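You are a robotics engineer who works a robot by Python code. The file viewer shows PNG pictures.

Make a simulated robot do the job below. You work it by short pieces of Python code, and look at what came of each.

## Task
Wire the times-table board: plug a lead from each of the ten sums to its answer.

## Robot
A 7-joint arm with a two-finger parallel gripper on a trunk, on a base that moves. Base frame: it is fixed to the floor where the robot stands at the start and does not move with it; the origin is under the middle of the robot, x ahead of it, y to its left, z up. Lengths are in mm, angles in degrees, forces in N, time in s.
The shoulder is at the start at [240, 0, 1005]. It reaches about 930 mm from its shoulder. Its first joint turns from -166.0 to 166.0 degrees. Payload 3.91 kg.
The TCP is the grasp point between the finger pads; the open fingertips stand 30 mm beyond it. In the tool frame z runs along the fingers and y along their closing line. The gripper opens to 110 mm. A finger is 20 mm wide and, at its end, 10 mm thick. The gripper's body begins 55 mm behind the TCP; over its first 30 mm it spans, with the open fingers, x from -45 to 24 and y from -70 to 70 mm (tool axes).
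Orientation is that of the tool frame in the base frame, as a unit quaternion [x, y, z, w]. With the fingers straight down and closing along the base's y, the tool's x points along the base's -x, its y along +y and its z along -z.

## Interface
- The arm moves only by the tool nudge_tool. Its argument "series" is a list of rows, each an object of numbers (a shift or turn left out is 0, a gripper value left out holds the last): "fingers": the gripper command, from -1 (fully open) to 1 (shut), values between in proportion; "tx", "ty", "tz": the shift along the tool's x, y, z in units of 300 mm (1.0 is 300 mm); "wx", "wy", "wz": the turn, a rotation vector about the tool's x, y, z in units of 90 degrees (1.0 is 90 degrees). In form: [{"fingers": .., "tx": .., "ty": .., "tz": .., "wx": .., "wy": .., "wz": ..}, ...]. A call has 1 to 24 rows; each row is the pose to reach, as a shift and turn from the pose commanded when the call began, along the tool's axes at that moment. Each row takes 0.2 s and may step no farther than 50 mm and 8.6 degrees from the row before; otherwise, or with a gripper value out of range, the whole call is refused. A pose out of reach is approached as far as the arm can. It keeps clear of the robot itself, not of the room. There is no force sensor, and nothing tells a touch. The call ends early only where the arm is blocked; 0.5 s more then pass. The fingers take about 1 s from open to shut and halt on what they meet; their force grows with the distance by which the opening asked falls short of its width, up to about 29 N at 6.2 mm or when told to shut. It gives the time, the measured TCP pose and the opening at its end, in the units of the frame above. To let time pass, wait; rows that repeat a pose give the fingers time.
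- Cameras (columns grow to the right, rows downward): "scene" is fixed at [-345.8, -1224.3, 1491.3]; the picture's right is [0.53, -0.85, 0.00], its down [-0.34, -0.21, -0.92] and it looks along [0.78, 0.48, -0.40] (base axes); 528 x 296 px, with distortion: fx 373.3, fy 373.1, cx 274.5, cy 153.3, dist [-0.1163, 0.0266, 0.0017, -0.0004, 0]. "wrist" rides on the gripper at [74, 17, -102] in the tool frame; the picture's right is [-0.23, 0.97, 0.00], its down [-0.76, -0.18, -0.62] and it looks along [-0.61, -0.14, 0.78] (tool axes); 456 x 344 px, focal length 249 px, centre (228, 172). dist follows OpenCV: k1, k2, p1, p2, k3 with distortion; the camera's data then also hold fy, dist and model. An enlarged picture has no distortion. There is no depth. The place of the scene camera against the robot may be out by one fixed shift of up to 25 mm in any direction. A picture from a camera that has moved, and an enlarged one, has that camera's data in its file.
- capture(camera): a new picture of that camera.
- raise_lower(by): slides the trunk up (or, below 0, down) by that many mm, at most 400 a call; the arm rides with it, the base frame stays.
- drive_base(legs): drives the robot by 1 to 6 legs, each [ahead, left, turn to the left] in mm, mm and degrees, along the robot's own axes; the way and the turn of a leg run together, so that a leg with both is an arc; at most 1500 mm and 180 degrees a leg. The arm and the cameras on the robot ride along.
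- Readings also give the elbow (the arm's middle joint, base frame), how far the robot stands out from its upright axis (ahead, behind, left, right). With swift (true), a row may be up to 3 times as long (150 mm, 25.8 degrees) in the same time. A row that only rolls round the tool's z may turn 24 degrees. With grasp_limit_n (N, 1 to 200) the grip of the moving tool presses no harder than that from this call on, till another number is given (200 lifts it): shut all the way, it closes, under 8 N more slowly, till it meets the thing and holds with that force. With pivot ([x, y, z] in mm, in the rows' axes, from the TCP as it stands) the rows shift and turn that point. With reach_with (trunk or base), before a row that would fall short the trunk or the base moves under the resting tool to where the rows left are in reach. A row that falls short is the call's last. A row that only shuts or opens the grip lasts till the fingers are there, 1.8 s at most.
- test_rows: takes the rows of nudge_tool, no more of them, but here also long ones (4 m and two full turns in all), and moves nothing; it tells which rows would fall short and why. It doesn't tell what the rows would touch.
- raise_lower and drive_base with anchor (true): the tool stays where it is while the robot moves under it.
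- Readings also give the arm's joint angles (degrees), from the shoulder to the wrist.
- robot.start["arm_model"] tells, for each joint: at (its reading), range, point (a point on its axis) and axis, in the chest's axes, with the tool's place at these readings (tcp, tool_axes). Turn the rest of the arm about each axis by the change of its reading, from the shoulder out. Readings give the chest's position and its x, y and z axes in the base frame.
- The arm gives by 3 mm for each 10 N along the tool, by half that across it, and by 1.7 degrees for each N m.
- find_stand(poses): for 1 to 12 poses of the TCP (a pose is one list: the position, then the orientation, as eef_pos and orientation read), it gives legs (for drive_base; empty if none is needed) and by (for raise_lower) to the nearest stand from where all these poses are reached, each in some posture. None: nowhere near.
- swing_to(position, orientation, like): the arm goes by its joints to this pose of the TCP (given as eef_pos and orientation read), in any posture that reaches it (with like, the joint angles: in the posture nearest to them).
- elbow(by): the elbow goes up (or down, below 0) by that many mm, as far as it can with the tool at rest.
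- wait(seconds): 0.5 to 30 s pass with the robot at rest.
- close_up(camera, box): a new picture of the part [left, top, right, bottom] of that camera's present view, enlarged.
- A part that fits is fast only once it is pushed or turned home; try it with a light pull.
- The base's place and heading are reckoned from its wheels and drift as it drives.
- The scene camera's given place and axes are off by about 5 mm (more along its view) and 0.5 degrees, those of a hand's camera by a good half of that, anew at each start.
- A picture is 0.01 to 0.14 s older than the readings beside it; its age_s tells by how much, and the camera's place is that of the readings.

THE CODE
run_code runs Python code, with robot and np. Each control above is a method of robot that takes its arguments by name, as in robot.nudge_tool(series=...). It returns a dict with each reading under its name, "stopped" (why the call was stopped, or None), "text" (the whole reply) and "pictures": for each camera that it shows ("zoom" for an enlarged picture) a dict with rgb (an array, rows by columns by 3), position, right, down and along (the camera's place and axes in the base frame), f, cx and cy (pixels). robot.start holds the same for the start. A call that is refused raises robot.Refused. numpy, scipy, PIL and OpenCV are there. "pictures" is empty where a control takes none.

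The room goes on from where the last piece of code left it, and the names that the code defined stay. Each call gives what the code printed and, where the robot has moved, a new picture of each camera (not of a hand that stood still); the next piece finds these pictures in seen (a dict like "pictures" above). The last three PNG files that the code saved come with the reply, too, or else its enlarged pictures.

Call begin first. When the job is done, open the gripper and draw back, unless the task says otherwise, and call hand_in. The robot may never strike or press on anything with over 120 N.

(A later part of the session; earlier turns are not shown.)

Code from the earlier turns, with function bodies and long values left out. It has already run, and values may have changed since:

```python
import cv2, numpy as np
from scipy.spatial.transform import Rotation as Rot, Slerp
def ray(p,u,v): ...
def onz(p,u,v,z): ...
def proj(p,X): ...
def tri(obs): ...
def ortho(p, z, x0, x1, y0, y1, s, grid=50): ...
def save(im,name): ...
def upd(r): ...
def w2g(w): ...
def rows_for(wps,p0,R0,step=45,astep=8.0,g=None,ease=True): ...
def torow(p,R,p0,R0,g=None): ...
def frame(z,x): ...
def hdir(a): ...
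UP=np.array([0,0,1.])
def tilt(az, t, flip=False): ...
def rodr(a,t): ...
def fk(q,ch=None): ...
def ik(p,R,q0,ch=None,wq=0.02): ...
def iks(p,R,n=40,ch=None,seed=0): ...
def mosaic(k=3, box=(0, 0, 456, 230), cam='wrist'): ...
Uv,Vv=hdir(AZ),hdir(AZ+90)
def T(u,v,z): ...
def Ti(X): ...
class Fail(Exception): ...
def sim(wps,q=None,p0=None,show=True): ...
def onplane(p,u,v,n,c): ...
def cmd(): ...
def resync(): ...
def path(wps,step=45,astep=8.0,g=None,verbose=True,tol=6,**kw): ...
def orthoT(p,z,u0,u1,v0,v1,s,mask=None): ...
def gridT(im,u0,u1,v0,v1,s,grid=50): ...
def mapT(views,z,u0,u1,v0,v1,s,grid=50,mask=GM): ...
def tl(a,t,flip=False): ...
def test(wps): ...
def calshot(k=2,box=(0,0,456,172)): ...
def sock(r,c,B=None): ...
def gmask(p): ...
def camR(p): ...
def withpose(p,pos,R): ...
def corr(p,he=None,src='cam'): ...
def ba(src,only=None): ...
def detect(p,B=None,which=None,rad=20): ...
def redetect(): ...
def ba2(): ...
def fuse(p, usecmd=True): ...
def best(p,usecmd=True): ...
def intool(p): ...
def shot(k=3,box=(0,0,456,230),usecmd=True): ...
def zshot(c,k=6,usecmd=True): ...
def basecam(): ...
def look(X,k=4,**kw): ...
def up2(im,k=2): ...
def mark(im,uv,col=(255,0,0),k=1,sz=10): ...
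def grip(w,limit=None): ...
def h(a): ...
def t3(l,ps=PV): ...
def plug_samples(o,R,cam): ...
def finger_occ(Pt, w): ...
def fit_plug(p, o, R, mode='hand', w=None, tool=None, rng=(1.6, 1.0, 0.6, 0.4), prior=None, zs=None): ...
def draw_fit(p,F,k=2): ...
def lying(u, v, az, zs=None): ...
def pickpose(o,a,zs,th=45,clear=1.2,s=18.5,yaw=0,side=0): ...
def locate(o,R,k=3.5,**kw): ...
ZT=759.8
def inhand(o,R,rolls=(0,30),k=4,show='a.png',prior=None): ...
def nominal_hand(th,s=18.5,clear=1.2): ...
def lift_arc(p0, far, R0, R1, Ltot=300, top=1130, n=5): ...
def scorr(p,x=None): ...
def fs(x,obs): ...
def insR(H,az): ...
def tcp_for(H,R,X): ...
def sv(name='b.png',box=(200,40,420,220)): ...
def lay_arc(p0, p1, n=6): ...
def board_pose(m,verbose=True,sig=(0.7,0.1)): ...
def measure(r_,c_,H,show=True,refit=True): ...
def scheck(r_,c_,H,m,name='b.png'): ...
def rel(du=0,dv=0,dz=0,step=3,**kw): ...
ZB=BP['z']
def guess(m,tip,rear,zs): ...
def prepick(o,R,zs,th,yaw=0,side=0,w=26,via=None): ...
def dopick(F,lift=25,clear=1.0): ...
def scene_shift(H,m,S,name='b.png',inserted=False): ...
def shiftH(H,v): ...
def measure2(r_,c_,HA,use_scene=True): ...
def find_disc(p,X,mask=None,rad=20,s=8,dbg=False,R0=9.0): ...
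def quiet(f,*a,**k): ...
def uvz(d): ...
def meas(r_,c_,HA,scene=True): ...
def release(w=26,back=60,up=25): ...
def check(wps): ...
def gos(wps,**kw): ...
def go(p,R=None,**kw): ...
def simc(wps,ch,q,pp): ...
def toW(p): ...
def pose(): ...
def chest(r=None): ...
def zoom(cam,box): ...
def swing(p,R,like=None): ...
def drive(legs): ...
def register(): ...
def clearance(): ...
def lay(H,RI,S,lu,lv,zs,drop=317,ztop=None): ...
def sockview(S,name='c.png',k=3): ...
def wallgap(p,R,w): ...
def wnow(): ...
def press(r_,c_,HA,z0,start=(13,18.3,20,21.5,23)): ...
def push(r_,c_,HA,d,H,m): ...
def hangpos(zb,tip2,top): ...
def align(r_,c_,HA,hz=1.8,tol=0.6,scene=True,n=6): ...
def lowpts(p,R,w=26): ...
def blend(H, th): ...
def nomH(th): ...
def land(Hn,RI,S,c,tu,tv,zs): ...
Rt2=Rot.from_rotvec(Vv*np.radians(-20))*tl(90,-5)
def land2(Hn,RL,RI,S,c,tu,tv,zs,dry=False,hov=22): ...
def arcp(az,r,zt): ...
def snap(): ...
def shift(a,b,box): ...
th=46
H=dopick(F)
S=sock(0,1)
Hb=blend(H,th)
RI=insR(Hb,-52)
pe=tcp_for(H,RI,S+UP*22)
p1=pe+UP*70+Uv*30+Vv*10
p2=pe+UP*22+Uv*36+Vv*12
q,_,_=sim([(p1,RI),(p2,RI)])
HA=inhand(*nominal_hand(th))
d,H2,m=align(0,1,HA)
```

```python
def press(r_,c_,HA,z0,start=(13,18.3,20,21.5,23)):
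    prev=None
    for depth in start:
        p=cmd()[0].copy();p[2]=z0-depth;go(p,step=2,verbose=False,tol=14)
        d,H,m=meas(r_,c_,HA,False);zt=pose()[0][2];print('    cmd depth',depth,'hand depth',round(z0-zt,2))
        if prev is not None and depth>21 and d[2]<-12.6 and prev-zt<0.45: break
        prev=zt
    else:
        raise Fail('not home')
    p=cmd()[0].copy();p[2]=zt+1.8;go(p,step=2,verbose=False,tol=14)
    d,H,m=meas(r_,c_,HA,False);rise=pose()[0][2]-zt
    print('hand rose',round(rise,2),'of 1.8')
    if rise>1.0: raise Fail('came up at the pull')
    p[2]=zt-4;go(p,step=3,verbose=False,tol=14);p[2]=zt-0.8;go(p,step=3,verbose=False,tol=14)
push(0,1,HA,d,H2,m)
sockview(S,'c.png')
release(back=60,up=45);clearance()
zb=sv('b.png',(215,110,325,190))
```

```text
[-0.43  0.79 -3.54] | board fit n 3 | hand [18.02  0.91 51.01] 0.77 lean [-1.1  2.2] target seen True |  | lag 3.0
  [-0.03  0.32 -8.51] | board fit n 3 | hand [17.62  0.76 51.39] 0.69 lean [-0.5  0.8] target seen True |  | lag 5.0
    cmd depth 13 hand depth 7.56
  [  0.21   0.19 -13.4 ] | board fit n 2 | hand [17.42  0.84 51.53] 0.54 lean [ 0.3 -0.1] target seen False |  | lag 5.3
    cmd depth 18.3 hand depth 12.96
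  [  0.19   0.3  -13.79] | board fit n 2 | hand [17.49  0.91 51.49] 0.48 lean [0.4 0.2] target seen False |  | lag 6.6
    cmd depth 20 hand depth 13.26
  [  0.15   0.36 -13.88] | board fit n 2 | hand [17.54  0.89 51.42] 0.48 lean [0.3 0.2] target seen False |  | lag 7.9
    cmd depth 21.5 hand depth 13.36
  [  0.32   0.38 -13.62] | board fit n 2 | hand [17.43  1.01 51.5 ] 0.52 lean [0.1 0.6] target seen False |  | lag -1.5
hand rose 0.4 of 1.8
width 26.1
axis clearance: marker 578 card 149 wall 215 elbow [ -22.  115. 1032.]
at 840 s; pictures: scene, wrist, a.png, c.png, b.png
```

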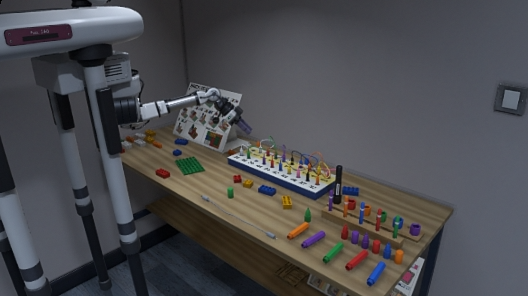

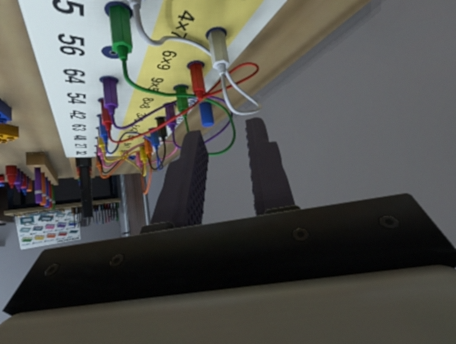

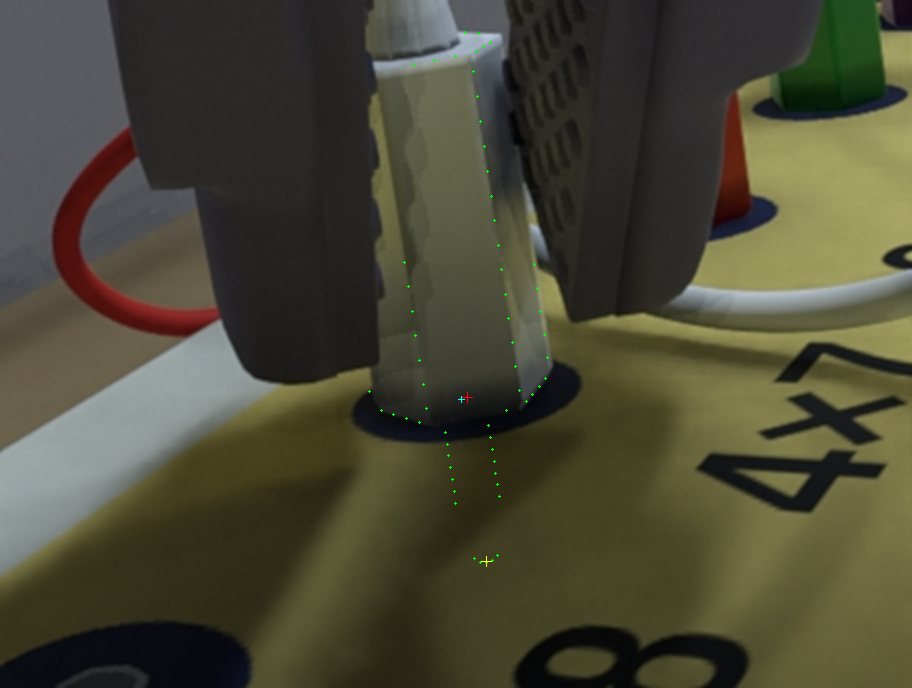

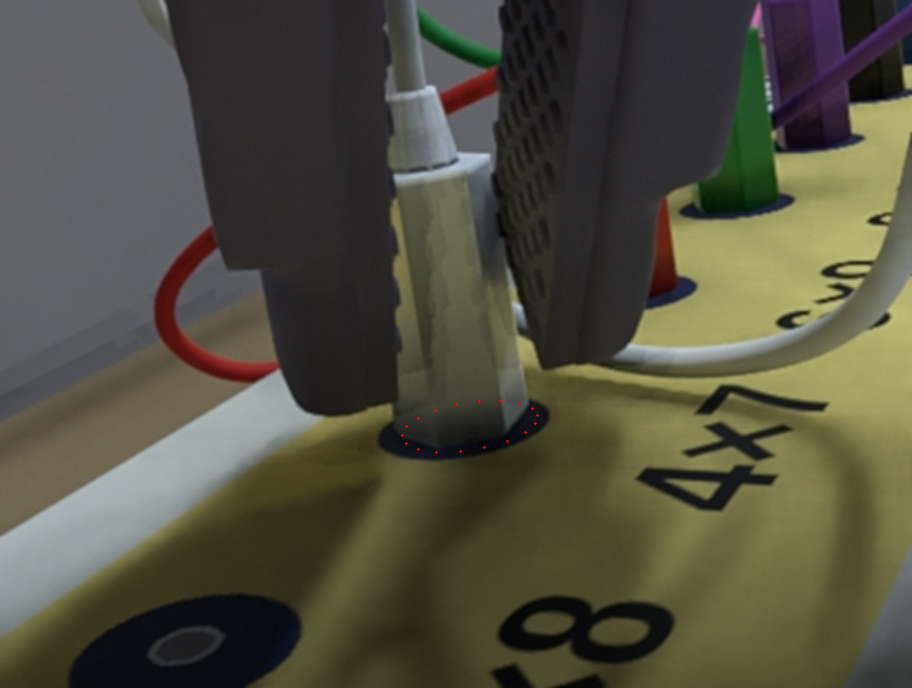

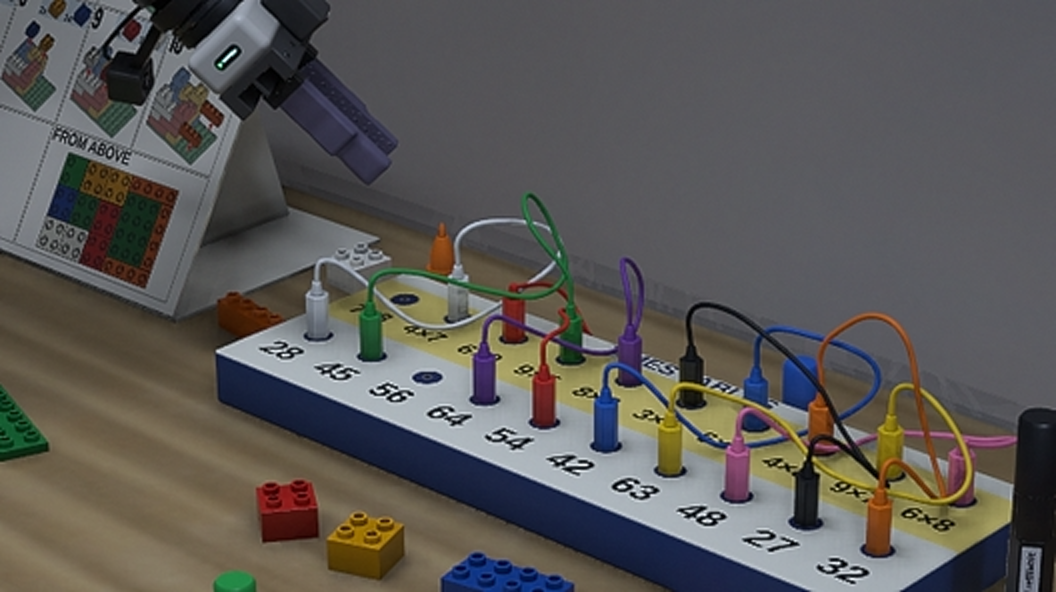

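```python
p0,R0=cmd()
w=[(p0+UP*35-Uv*15,R0),(T(320,-130,1000),tl(115,-10)),(T(220,-220,990),tl(100,12)),(T(65,-290,905),tl(90,38))]
sim(w);gos(w,step=28);clearance()
m=shot(3);save(m['rgb'],'c.png')
```

```text
sim err 0.0 margin 8 [ -19.   95.  110.  131.  -95. -107.  -22.] elbow [ 160.  -88. 1185.]
at [  65.47 -289.19  906.9 ] err [0.59 0.72 1.9 ] [-0.26 -0.09 -0.15] w 26.1 q [ -16.  102.  113.  131.  -98. -100.  -21.]
axis clearance: marker 391 card 455 wall 442 elbow [ 158. -102. 1224.]
at 845 s; pictures: scene, wrist, c.png
```

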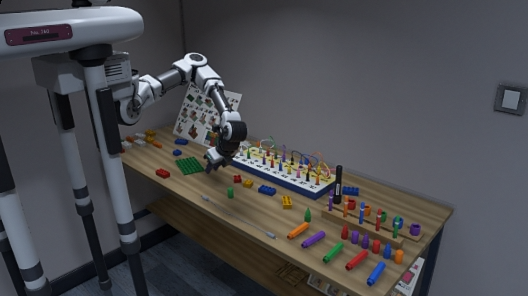

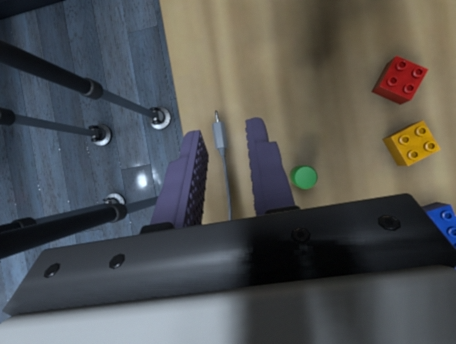

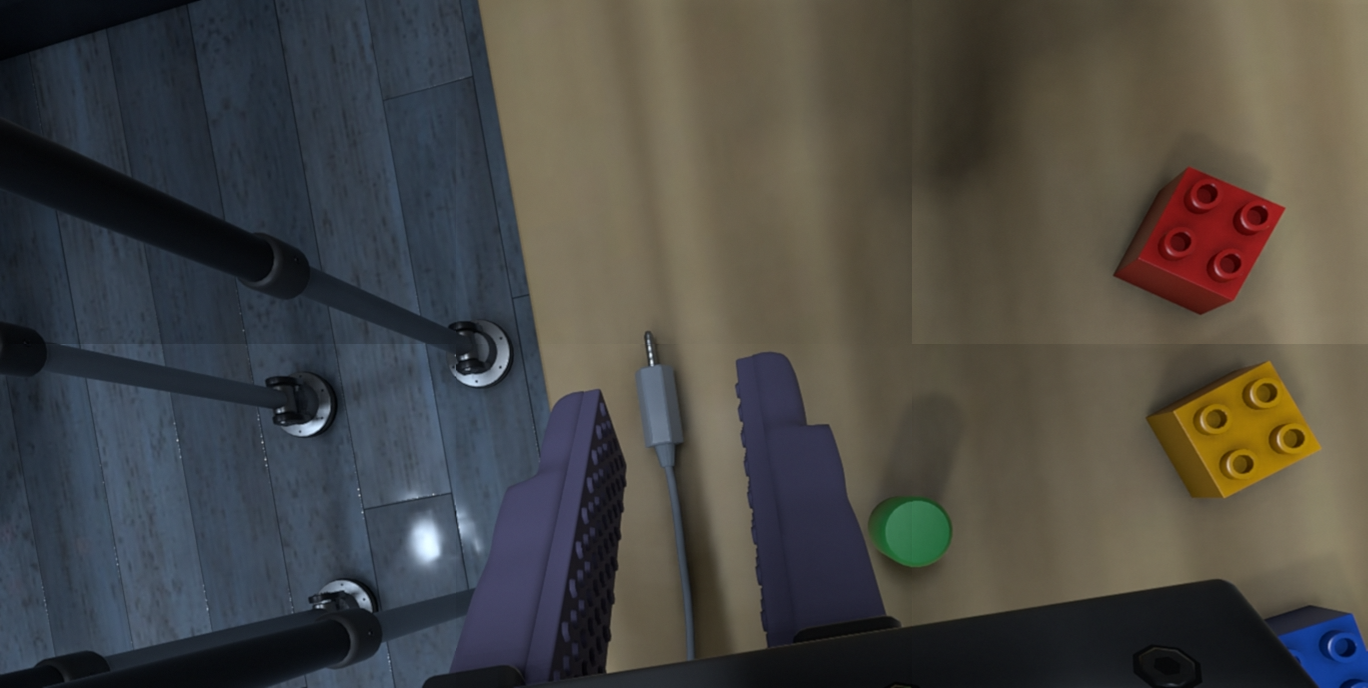

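```python
th=44
o,R=guess(m,(647,331),(667,466),ZT);print('cap base',Ti(onz(m,903,531,ZT)))
pp,RR=pickpose(o,R.apply([0,0,1]),ZT,th);lowpts(pp,RR);sim([(pp+UP*55,RR),(pp,RR)])
F=prepick(o,R,ZT,th,w=26)
zb=sv('b.png',(160,130,310,260))
```

```text
guess [  46.21 -223.27  766.04] 87.9 len 49.6
cap base [ 123.   -311.37  759.8 ]
low body/box/finger points (u,v,z): [[-15.0, -322.0, 814.0], [100.0, -326.0, 814.0], [25.0, -342.0, 801.0], [59.0, -344.0, 801.0], [17.0, -274.0, 781.0], [72.0, -277.0, 781.0], [-14.0, -290.0, 844.0], [102.0, -294.0, 844.0]]
sim err 0.0 margin 15 [ -9.  90. 130. 124. -85. -97. -25.] elbow [ 169. -143. 1141.]
plug tip [  47.29 -224.04  765.85] az 87.9 x [ 0.95 -0.93 -0.18 -0.06 -0.1   0.01] score 0.85 104
at 847 s; pictures: scene, wrist, a.png, b.png
```

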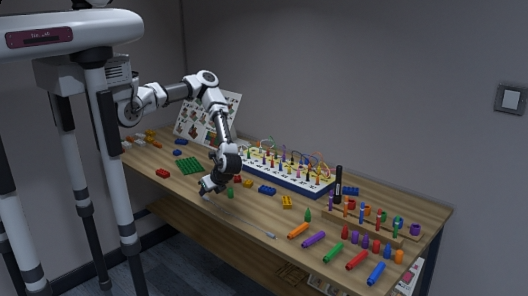

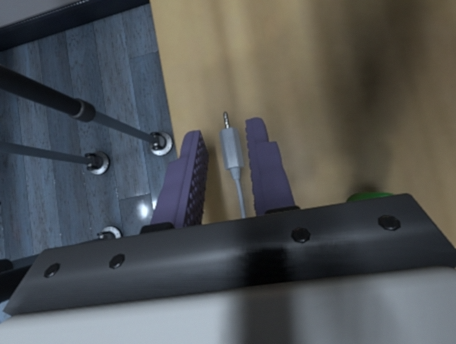

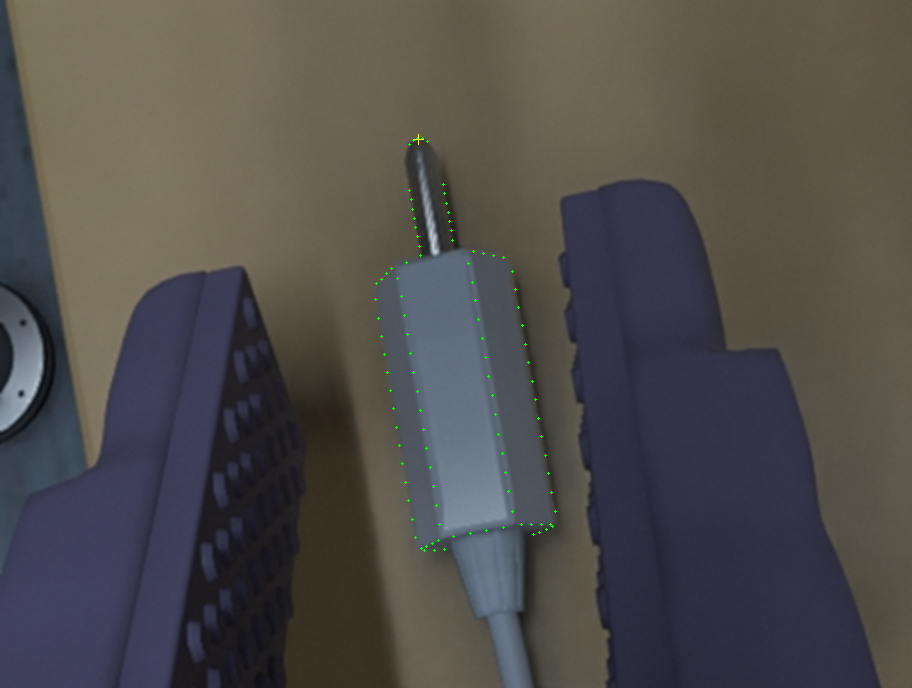

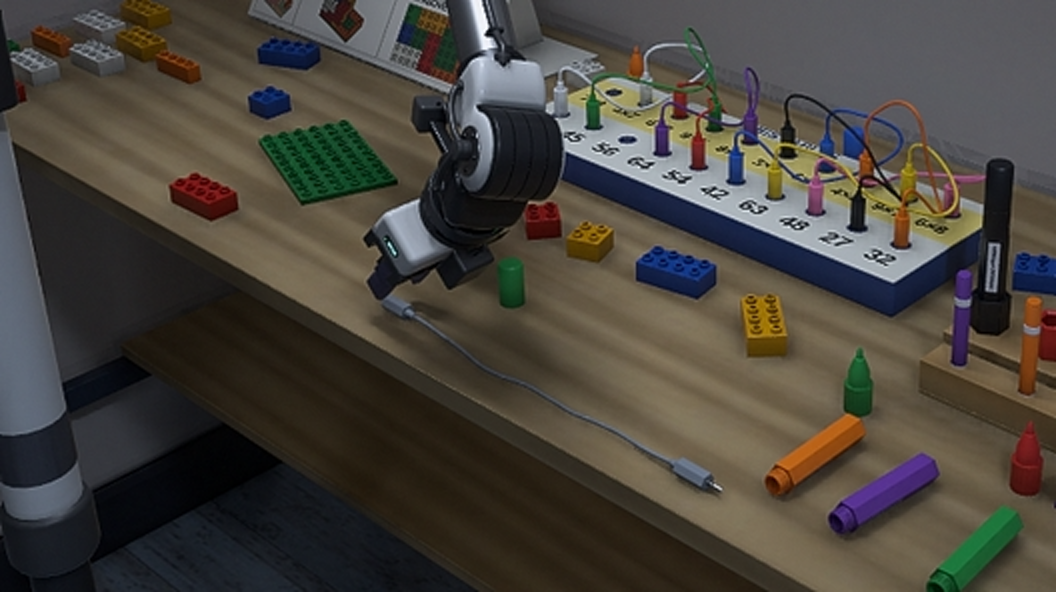

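```python
assert F['score']>0.6
far=Ti(onz(zb,*h((672,460)),ZT+6));fartip=Ti(onz(zb,*h((722,489)),ZT+6));print('far rear',far,'tip',fartip)
H=dopick(F)
fu,fv=far[0]+8,far[1]-5
w=lift_arc(cmd()[0],T(fu,fv,765),cmd()[1],Rt2,top=1090);w.append((T(fu+10,fv,1170),Rt2))
print([Ti(p).round().tolist() for p,_ in w]);sim(w)
gos(w,step=24);clearance()
zb=sv('b.png',(130,40,400,270))
```

```text
far rear [  36.21 -572.23  765.8 ] tip [  33.78 -621.94  765.8 ]
plug tip [  47.74 -223.72  765.96] az 87.9 x [ 0.48  0.25  0.12 -0.06 -0.03 -0.02] score 0.91 103
corner above surface 2.19 tip in tool [17.39 -0.28 50.81]
lowered
width 13.1
at [  47.24 -271.22  814.9 ] err [ 2.33 -1.38  1.56] [-0.04  0.06 -0.08] w 13.1 q [-10.  94. 127. 127. -88. -98. -25.]
hand: tip [18.07  0.38 49.23] pitch 46.2 side 0.0 roll0 0 x [ 0.94  0.38  0.1  -0.16 -0.03 -1.46] score 0.92 63
[[45.0, -311.0, 894.0], [45.0, -364.0, 960.0], [44.0, -423.0, 1016.0], [44.0, -491.0, 1061.0], [44.0, -577.0, 1090.0], [54.0, -577.0, 1170.0]]
sim err 0.0 margin 8 [  4. 116.  75. 111. -99. -98. -25.] elbow [ 126. -229. 1325.]
at [  56.58 -576.81 1172.3 ] err [2.41 0.04 2.3 ] [ 0.13 -0.01  0.08] w 13.1 q [   5.  114.   74.  110.  -98. -100.  -25.]
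axis clearance: marker 433 card 568 wall 468 elbow [ 132. -232. 1312.]
at 856 s; pictures: scene, wrist, a.png, b.png
```

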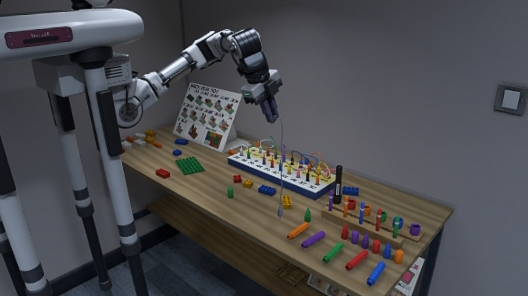

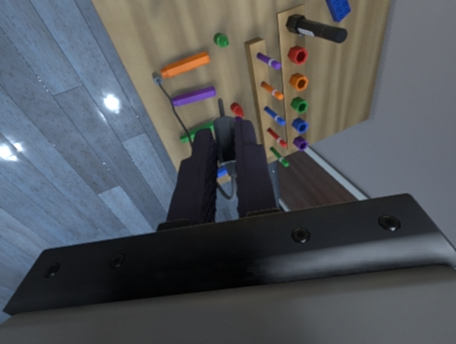

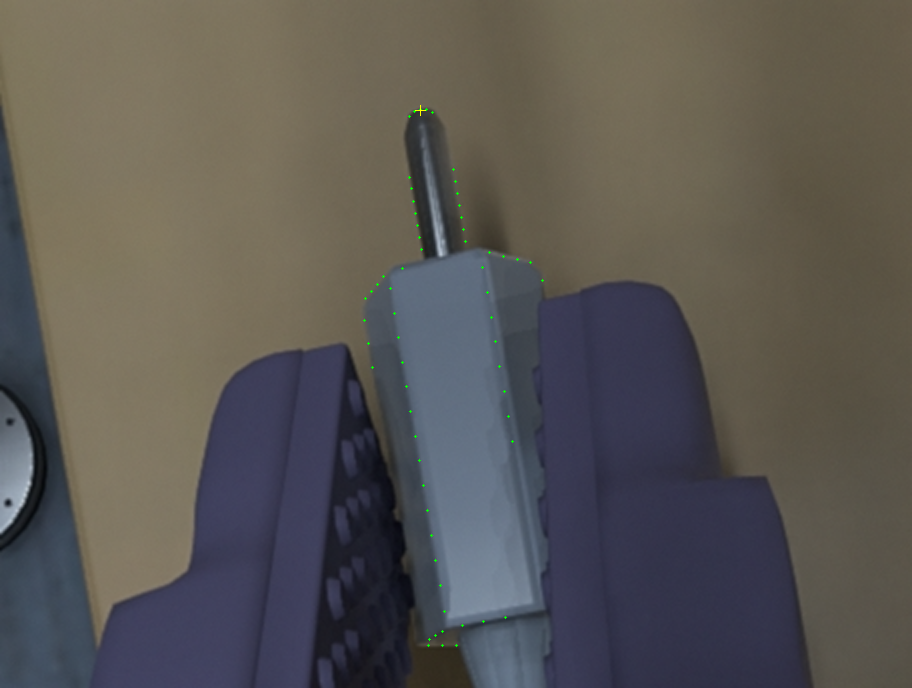

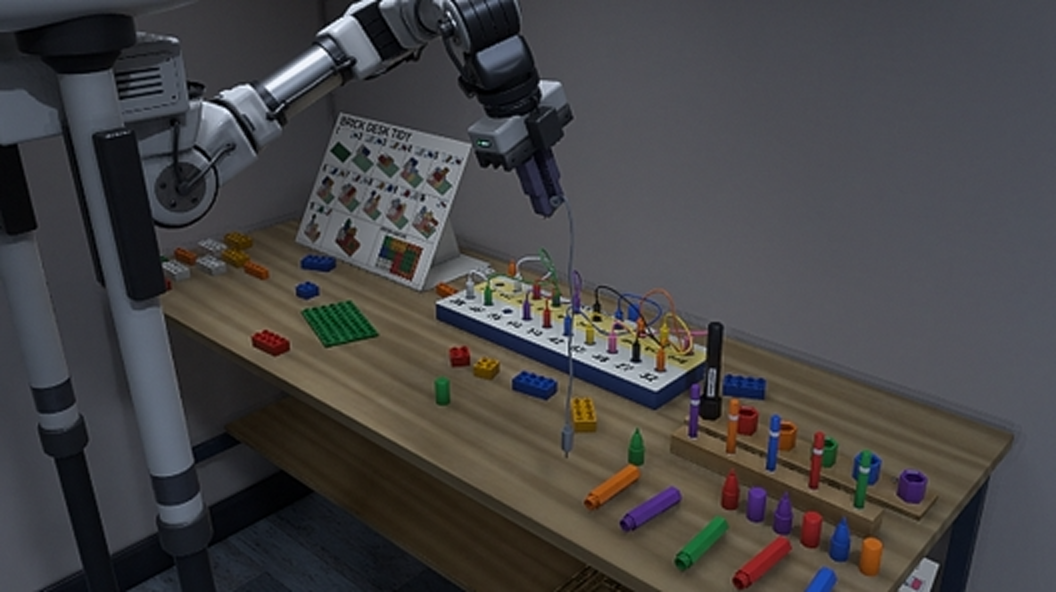

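```python
Hn0=nomH(45);RI=insR(Hn0,0);S=sock(1,2);RL=Rot.from_rotvec(Vv*np.radians(10))*RI
w=[(T(100,-470,1200),Rt2),(T(205,-260,1200),tl(140,-25)),(T(232,-60,1180),RL),(T(238,15,1140),RL),(T(238,25,1125),RL)]
sim(w+[(T(238,25,1070),RL)])
gos(w,step=22);clearance();upd(robot.wait(seconds=3))
zb=sv('b.png',(175,115,275,190))
m=shot(3);save(m['rgb'],'c.png')
```

```text
sim err 0.0 margin 11 [-88.  68.  64. 128. -69. -93. -28.] elbow [-149.  163. 1040.]
at [ 238.85   26.15 1126.  ] err [1.02 1.   1.  ] [-0.04 -0.01 -0.05] w 13.1 q [-87.  78.  60. 125. -78. -92. -30.]
axis clearance: marker 738 card 367 wall 393 elbow [-147.  179. 1102.]
at 867 s; pictures: scene, wrist, b.png, c.png
```

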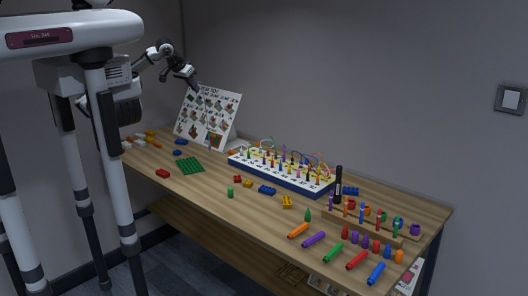

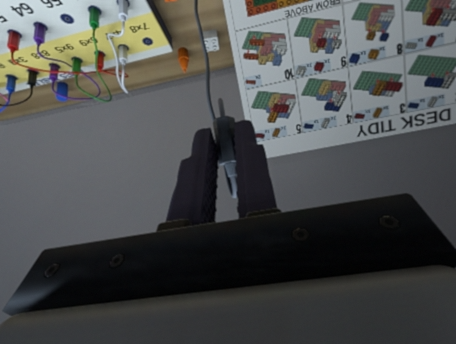

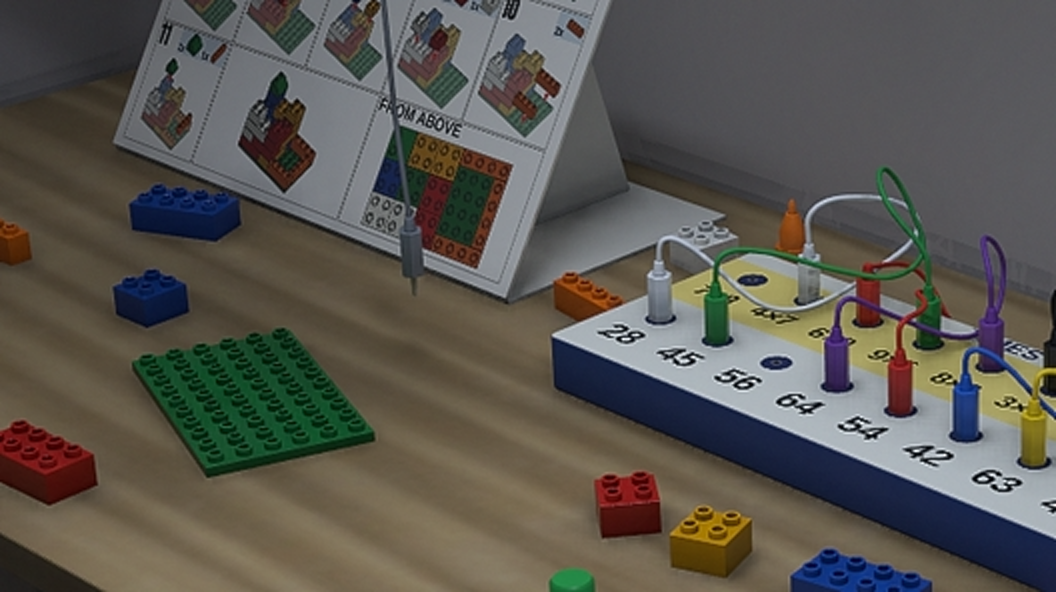

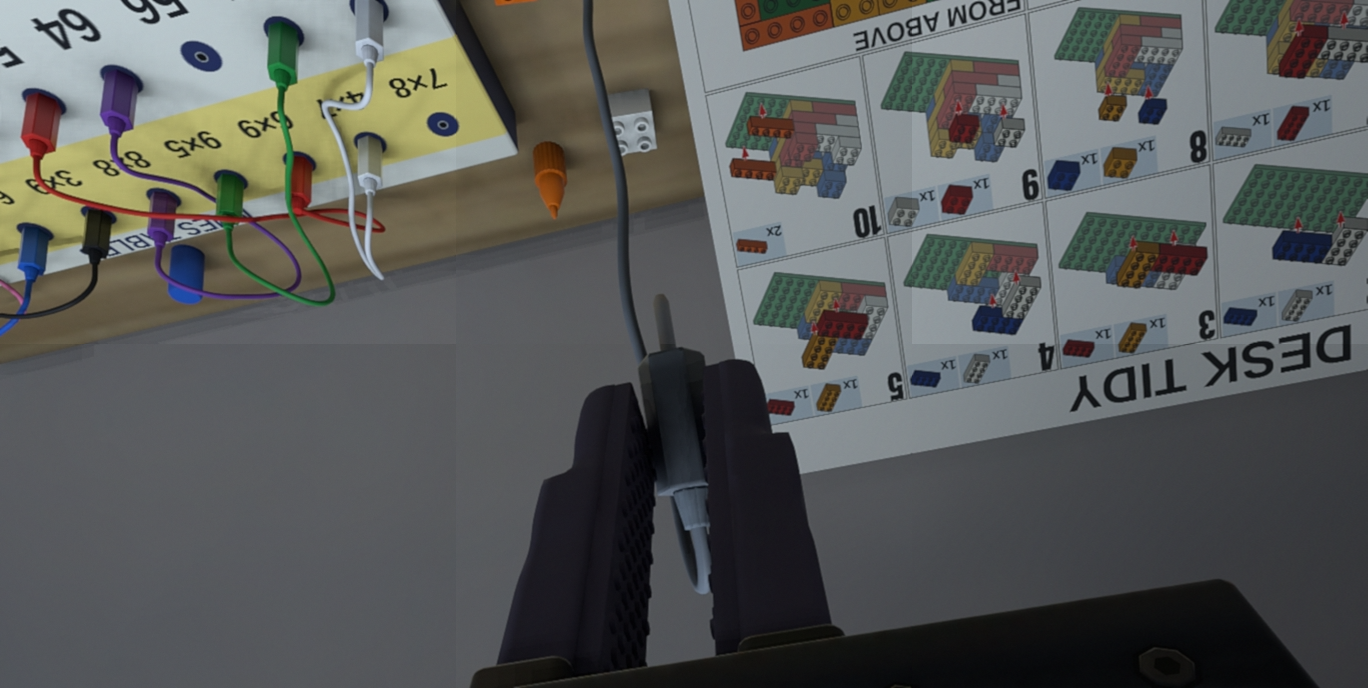

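```python
c=hangpos(zb,(414,296),196)
land2(Hn0,RL,RI,S,c,280,20,ZT,hov=40)
zb=sv('b.png',(180,105,310,195));sockview(S)
```

```text
hanging tip about [292.  11. 800.] drop 325
[[226.0, 34.0, 1083.0], [255.0, -24.0, 1071.0], [282.0, -80.0, 1048.0], [306.0, -128.0, 1016.0], [326.0, -168.0, 976.0], [339.0, -195.0, 931.0], [347.0, -210.0, 882.0]]
sim err 0.0 margin 15 [-60.  60.  95. 121. -23. -77. -59.] elbow [-10.  78. 974.]
at [ 347.55 -211.18  883.8 ] err [ 0.7  -1.29  1.48] [ 0.04 -0.06  0.19] w 13.1 q [-60.  60.  96. 121. -23. -77. -60.]
axis clearance: marker 447 card 278 wall 291 elbow [ -9.  77. 977.]
at 876 s; pictures: scene, wrist, b.png, c.png
```

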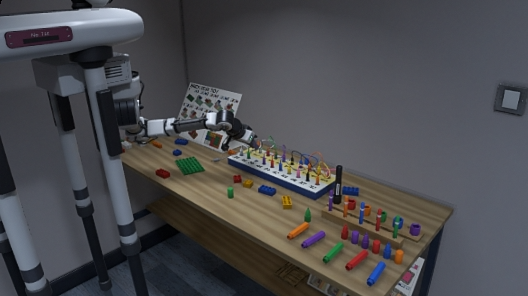

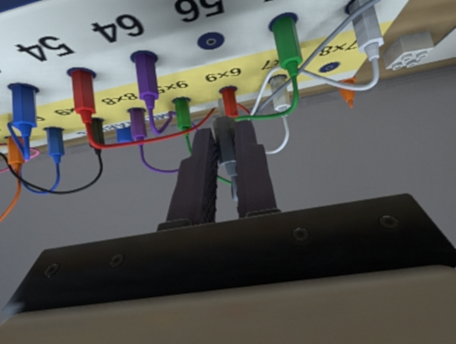

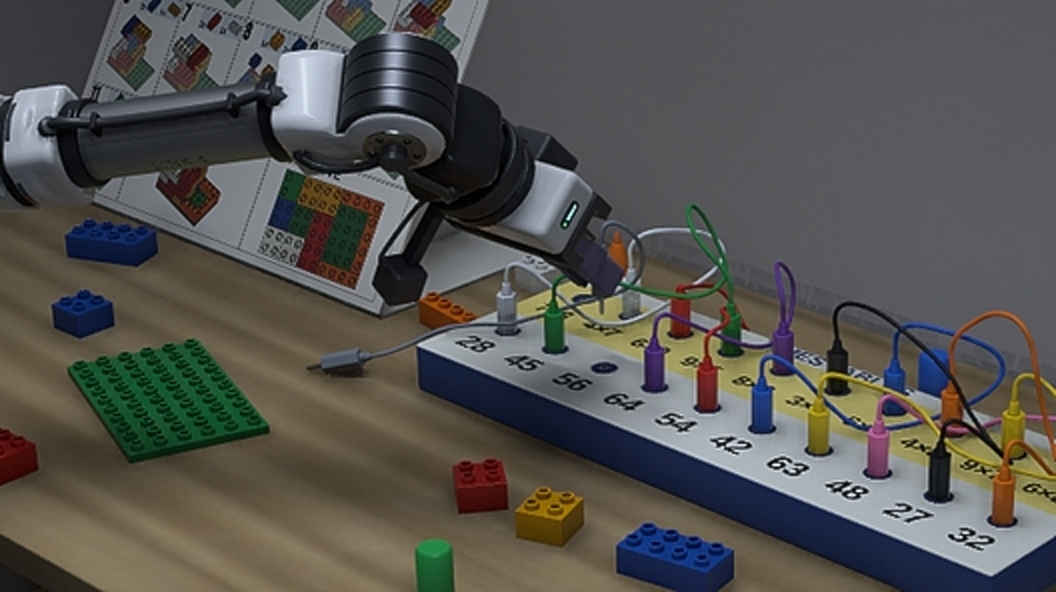

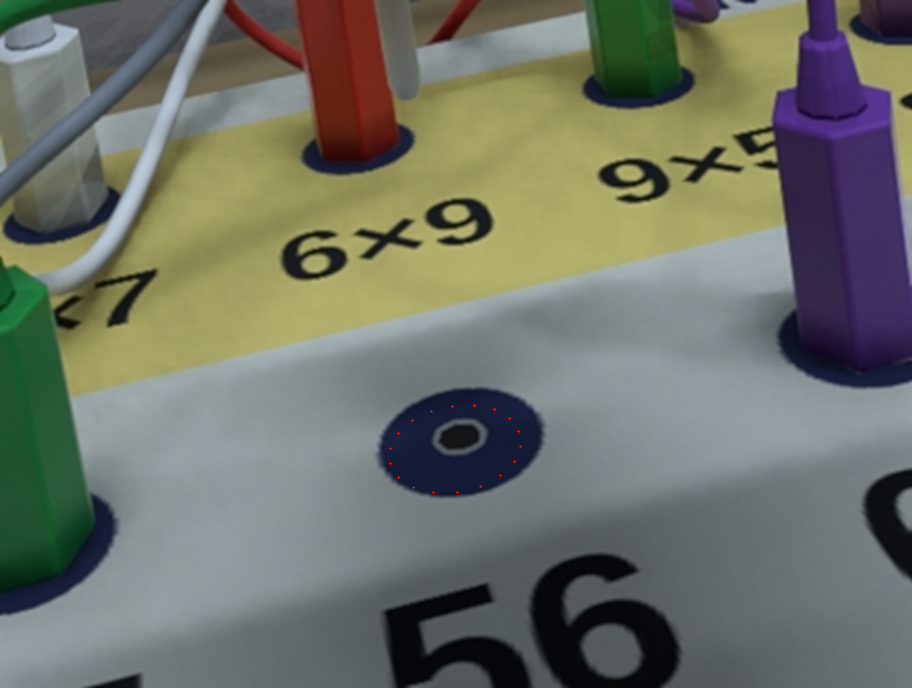

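```python
rel(0,0,-18,step=8)
HA=inhand(*nominal_hand(th)); d,H2,m=align(1,2,HA); push(1,2,HA,d,H2,m)
sockview(S,'c.png')
release(back=65,up=40)
zb=sv('b.png',(190,115,300,190))
```

```text
at [ 347.17 -211.35  864.8 ] err [ 0.3  -1.39  0.48] [-0.07 -0.15  0.15] w 13.1 q [-61.  59.  97. 120. -21. -75. -60.]
hand: tip [18.15  0.41 49.52] pitch 46.5 side -0.2 roll0 0 x [ 0.96  0.47  0.45 -0.54  0.23 -2.16] score 0.93 64
  [-1.48 -0.63 21.54] | board fit n 8 | hand [18.19  0.43 49.35] 0.9 lean [-1.3 -0.3] target seen True | pin -0.15 31.0 body 0.4 33.0 -> along sight -0.14 | lag 0.3
  [ 0.59 -0.03  5.62] | board fit n 5 | hand [18.14  0.38 49.35] 0.9 lean [-2.2 -0.1] target seen True | pin 0.2 60.0 body 0.6 35.0 -> along sight 0.42 | lag 0.9
  [0.42 0.47 1.62] | board fit n 5 | hand [18.31  0.42 49.34] 0.91 lean [-2.   0.2] target seen True | pin 0.4 50.0 body 1.05 39.0 -> along sight 0.56 | lag 0.8
  [-0.29 -0.18  1.77] | board fit n 5 | hand [18.18  0.37 49.22] 0.84 lean [-0.8 -0.2] target seen True | pin -0.4 51.0 body 0.5 37.0 -> along sight -0.49 | lag 0.8
  [ 1.22 -0.15 -4.53] | board fit n 4 | hand [17.34  0.21 50.  ] 0.86 lean [ 1.1 -0.5] target seen True |  | lag 2.2
  [-0.75  0.3  -8.7 ] | board fit n 3 | hand [18.75  0.62 48.44] 0.63 lean [-2.6  0.3] target seen True |  | lag 4.8
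    cmd depth 13 hand depth 8.3
  [ -0.53   0.31 -13.91] | board fit n 2 | hand [18.47  0.6  48.79] 0.49 lean [-1.3  0.4] target seen False |  | lag 4.9
    cmd depth 18.3 hand depth 13.2
  [ -0.34   0.33 -13.96] | board fit n 2 | hand [18.42  0.59 48.83] 0.53 lean [-1.1  0.3] target seen False |  | lag 6.5
    cmd depth 20 hand depth 13.3
  [  0.19   0.25 -14.08] | board fit n 2 | hand [18.28  0.45 49.  ] 0.52 lean [-0.1 -0.1] target seen False |  | lag 7.8
    cmd depth 21.5 hand depth 13.5
  [  0.02   0.09 -13.79] | board fit n 2 | hand [18.04  0.38 49.26] 0.46 lean [-1.3 -0. ] target seen False |  | lag -1.3
hand rose 0.6 of 1.8
width 26.4
at 889 s; pictures: scene, wrist, a.png, c.png, b.png
```

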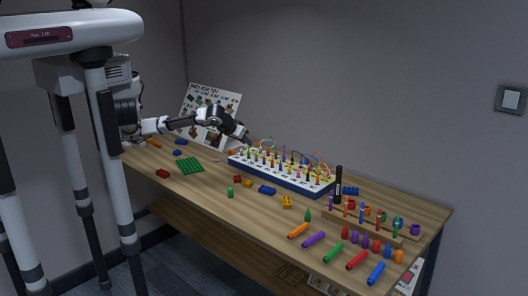

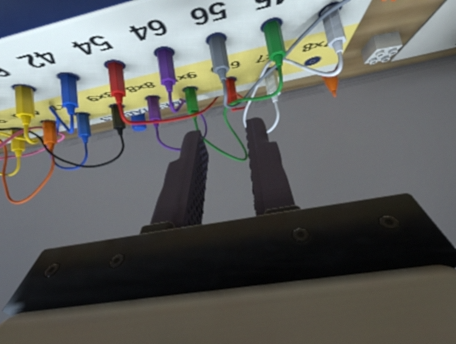

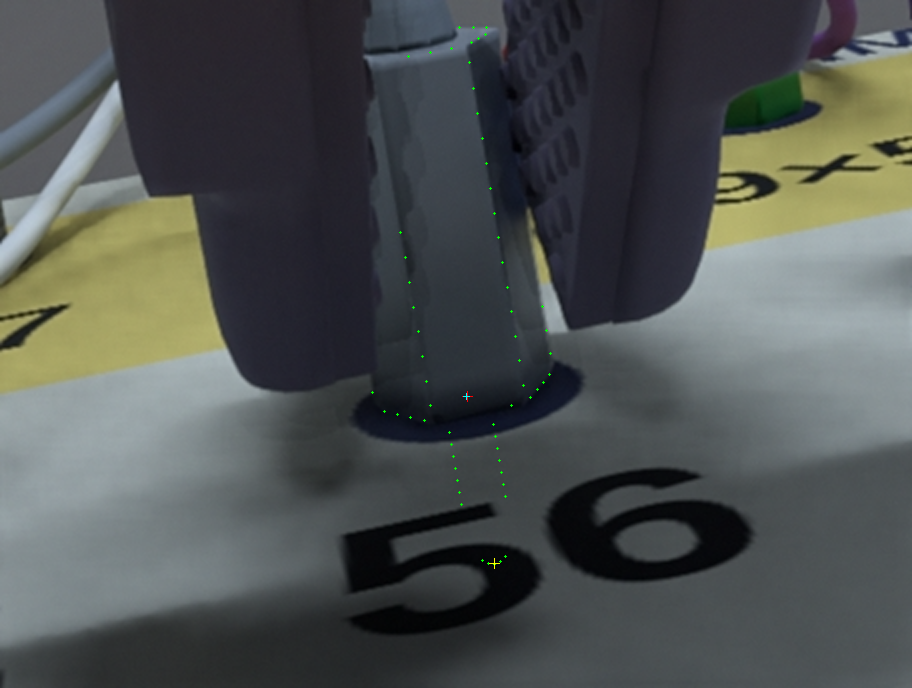

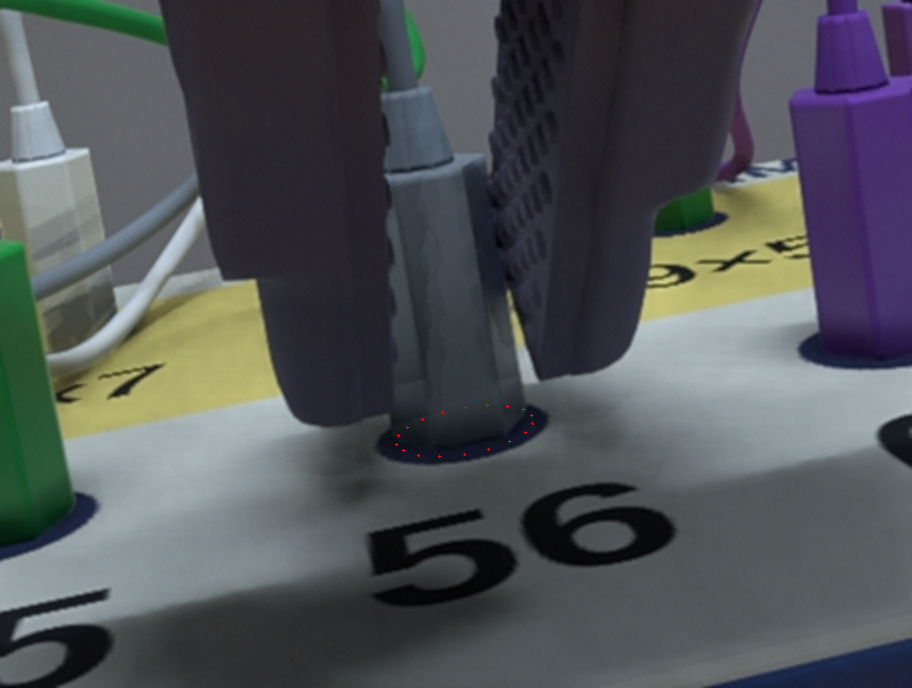

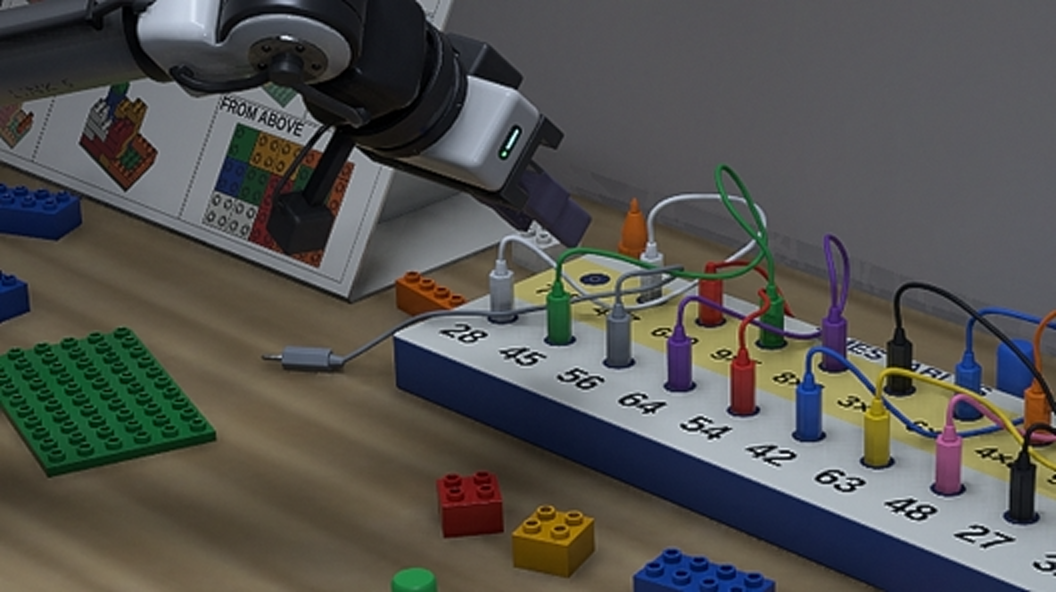

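```python
a=Ti(onz(zb,*h((262,357)),ZT+6));b=Ti(onz(zb,*h((342,362)),ZT+6));az=np.degrees(np.arctan2(a[1]-b[1],a[0]-b[0]));print(a,b,az)
p0,R0=cmd()
w=[(p0+UP*50,R0),(T(320,-130,990),tl(140,0))]
sim(w);gos(w,step=24)
m=shot(3);save(m['rgb'],'a.png')
w=[(T(318,-45,905),tl(112,38))];sim(w);gos(w,step=24);clearance()
m=shot(3);save(m['rgb'],'c.png')
```

```text
[284.43  -0.41 765.8 ] [310.5  -41.46 765.8 ] 122.42030375220385
sim err 0.0 margin 11 [ -53.   81.   77.  101.  -83. -104.   -5.] elbow [  47.   92. 1109.]
at [ 320.57 -128.89  992.6 ] err [0.73 1.01 2.6 ] [-0.15 -0.06 -0.05] w 26.4 q [ -54.   85.   79.  101.  -86. -101.   -5.]
sim err 0.0 margin 3 [ -44.   90.  103.   89.  -74. -112.   26.] elbow [  87.   55. 1146.]
at [320.81 -44.01 906.6 ] err [2.93 0.54 1.6 ] [ 0.29 -0.02 -0.15] w 26.4 q [ -42.   98.  112.   88.  -83. -103.   24.]
axis clearance: marker 516 card 173 wall 232 elbow [  96.   40. 1194.]
at 893 s; pictures: scene, wrist, a.png, c.png
```

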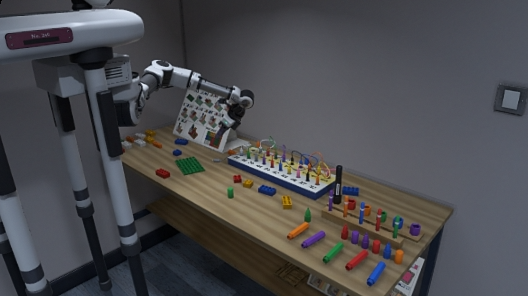

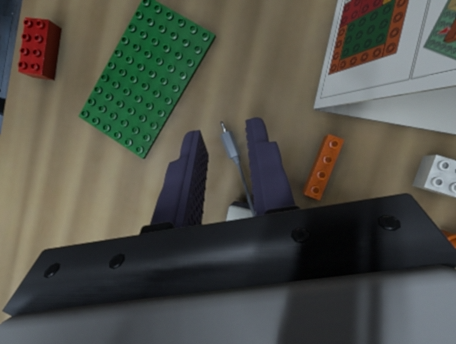

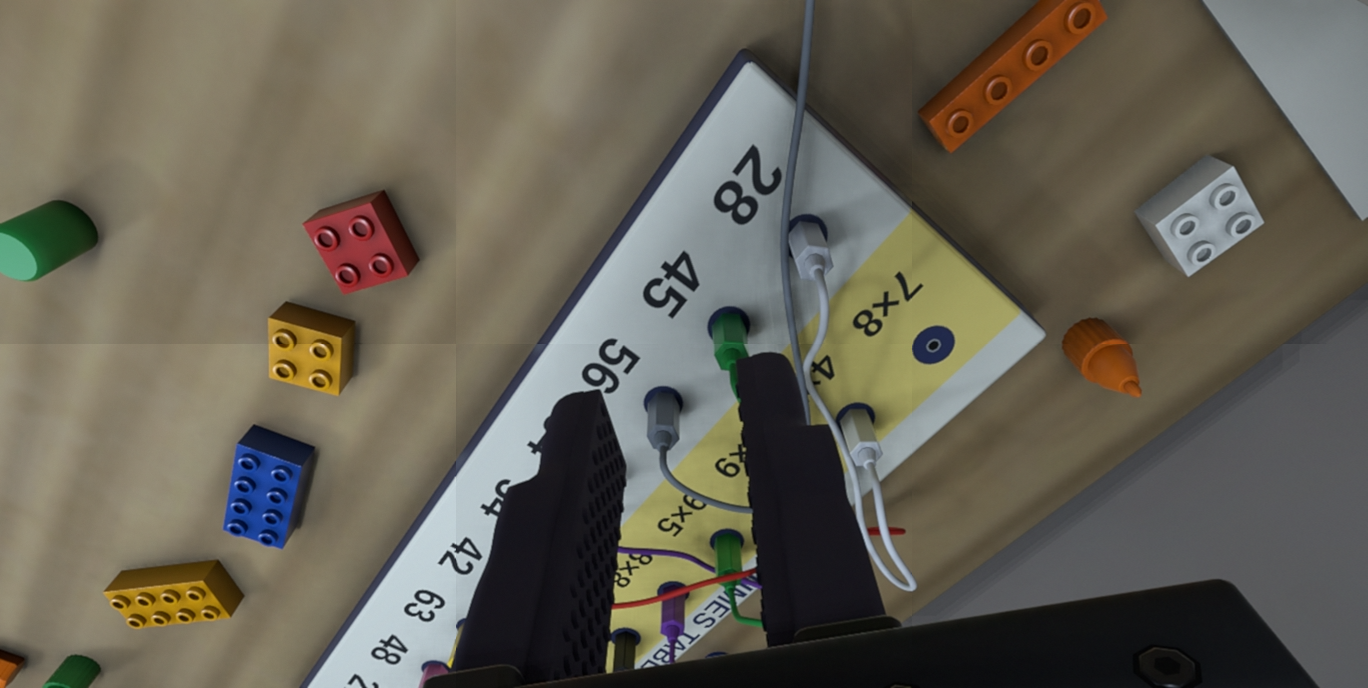

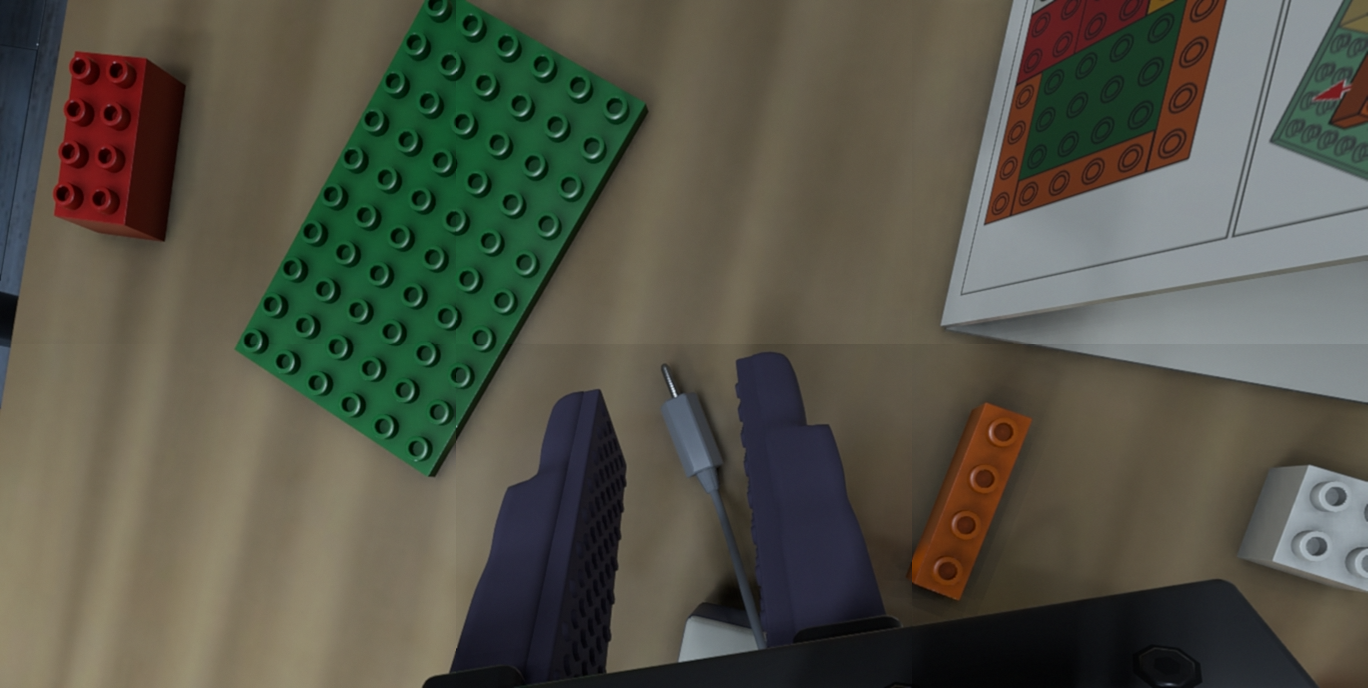

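```python
o,R=guess(m,(664,364),(713,490),ZT)
def boxpts(lo,hi,n=7):
    g=np.stack(np.meshgrid(*[np.linspace(a,b,n) for a,b in zip(lo,hi)]),-1).reshape(-1,3);return g
body=np.concatenate([boxpts((-24,-60,-110),(24,60,-55),13),boxpts((-45,-19,-110),(-20,19,-57),9)])
for th_ in (42,38,35):
  for yaw in (0,-12,-22,-28):
    pp,RR=pickpose(o,R.apply([0,0,1]),ZT,th_,yaw=yaw);q=Ti(pp+RR.apply(body))
    dw=np.sqrt(np.maximum(np.hypot(q[:,0]-370,q[:,1]+117)-7.2,0)**2+np.maximum(q[:,2]-822,0)**2).min()
    dr=np.sqrt(np.maximum(np.hypot(q[:,0]-370,q[:,1]+117)-3,0)**2+np.maximum(q[:,2]-832,0)**2).min()
    db=np.sqrt(np.maximum(312-q[:,0],0)**2+np.maximum(q[:,1]+84,0)**2+np.maximum(q[:,2]-ZB,0)**2).min()
    print(th_,yaw,Ti(pp).round(),'white plug',round(dw,1),round(dr,1),'board',round(db,1))
```

```text
guess [285.23  -0.66 766.04] 122.7 len 49.1
42 0 [310. -39. 790.] white plug 1.8 0.0 board 6.9
42 -12 [307. -40. 790.] white plug 6.0 9.3 board 6.9
42 -22 [305. -41. 790.] white plug 13.9 10.4 board 6.9
42 -28 [304. -41. 790.] white plug 9.7 6.2 board 6.9
38 0 [309. -37. 791.] white plug 9.3 6.8 board 12.6
38 -12 [307. -38. 791.] white plug 10.7 10.5 board 12.6
38 -22 [305. -39. 791.] white plug 21.4 18.6 board 12.6
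38 -28 [304. -39. 791.] white plug 16.9 14.0 board 12.6
35 0 [308. -36. 791.] white plug 15.2 12.7 board 16.8
35 -12 [306. -37. 791.] white plug 15.0 14.3 board 16.8
35 -22 [305. -37. 791.] white plug 25.5 24.5 board 16.8
35 -28 [304. -37. 791.] white plug 22.1 19.9 board 16.8
at 893 s; pictures: none, as the robot has not moved
```

```python
th=39
pp,RR=pickpose(o,R.apply([0,0,1]),ZT,th,yaw=-19);sim([(pp+UP*55,RR),(pp,RR)]);lowpts(pp,RR)
F=prepick(o,R,ZT,th,yaw=-19,w=28);clearance()
zb=sv('b.png',(190,115,300,190))
```

```text
sim err 0.0 margin 15 [-40.  89. 121.  88. -72. -94.  25.] elbow [ 100.   37. 1135.]
low body/box/finger points (u,v,z): [[262.0, -103.0, 820.0], [374.0, -75.0, 820.0], [306.0, -113.0, 808.0], [339.0, -105.0, 808.0], [280.0, -52.0, 783.0], [334.0, -39.0, 783.0], [253.0, -70.0, 847.0], [366.0, -42.0, 847.0]]
width 31.0
plug tip [284.78   1.18 766.21] az 123.1 x [-0.07  1.92  0.18 -0.1   0.15  0.36] score 0.83 105
axis clearance: marker 495 card 142 wall 261 elbow [  99.   40. 1150.]
at 896 s; pictures: scene, wrist, a.png, b.png
```

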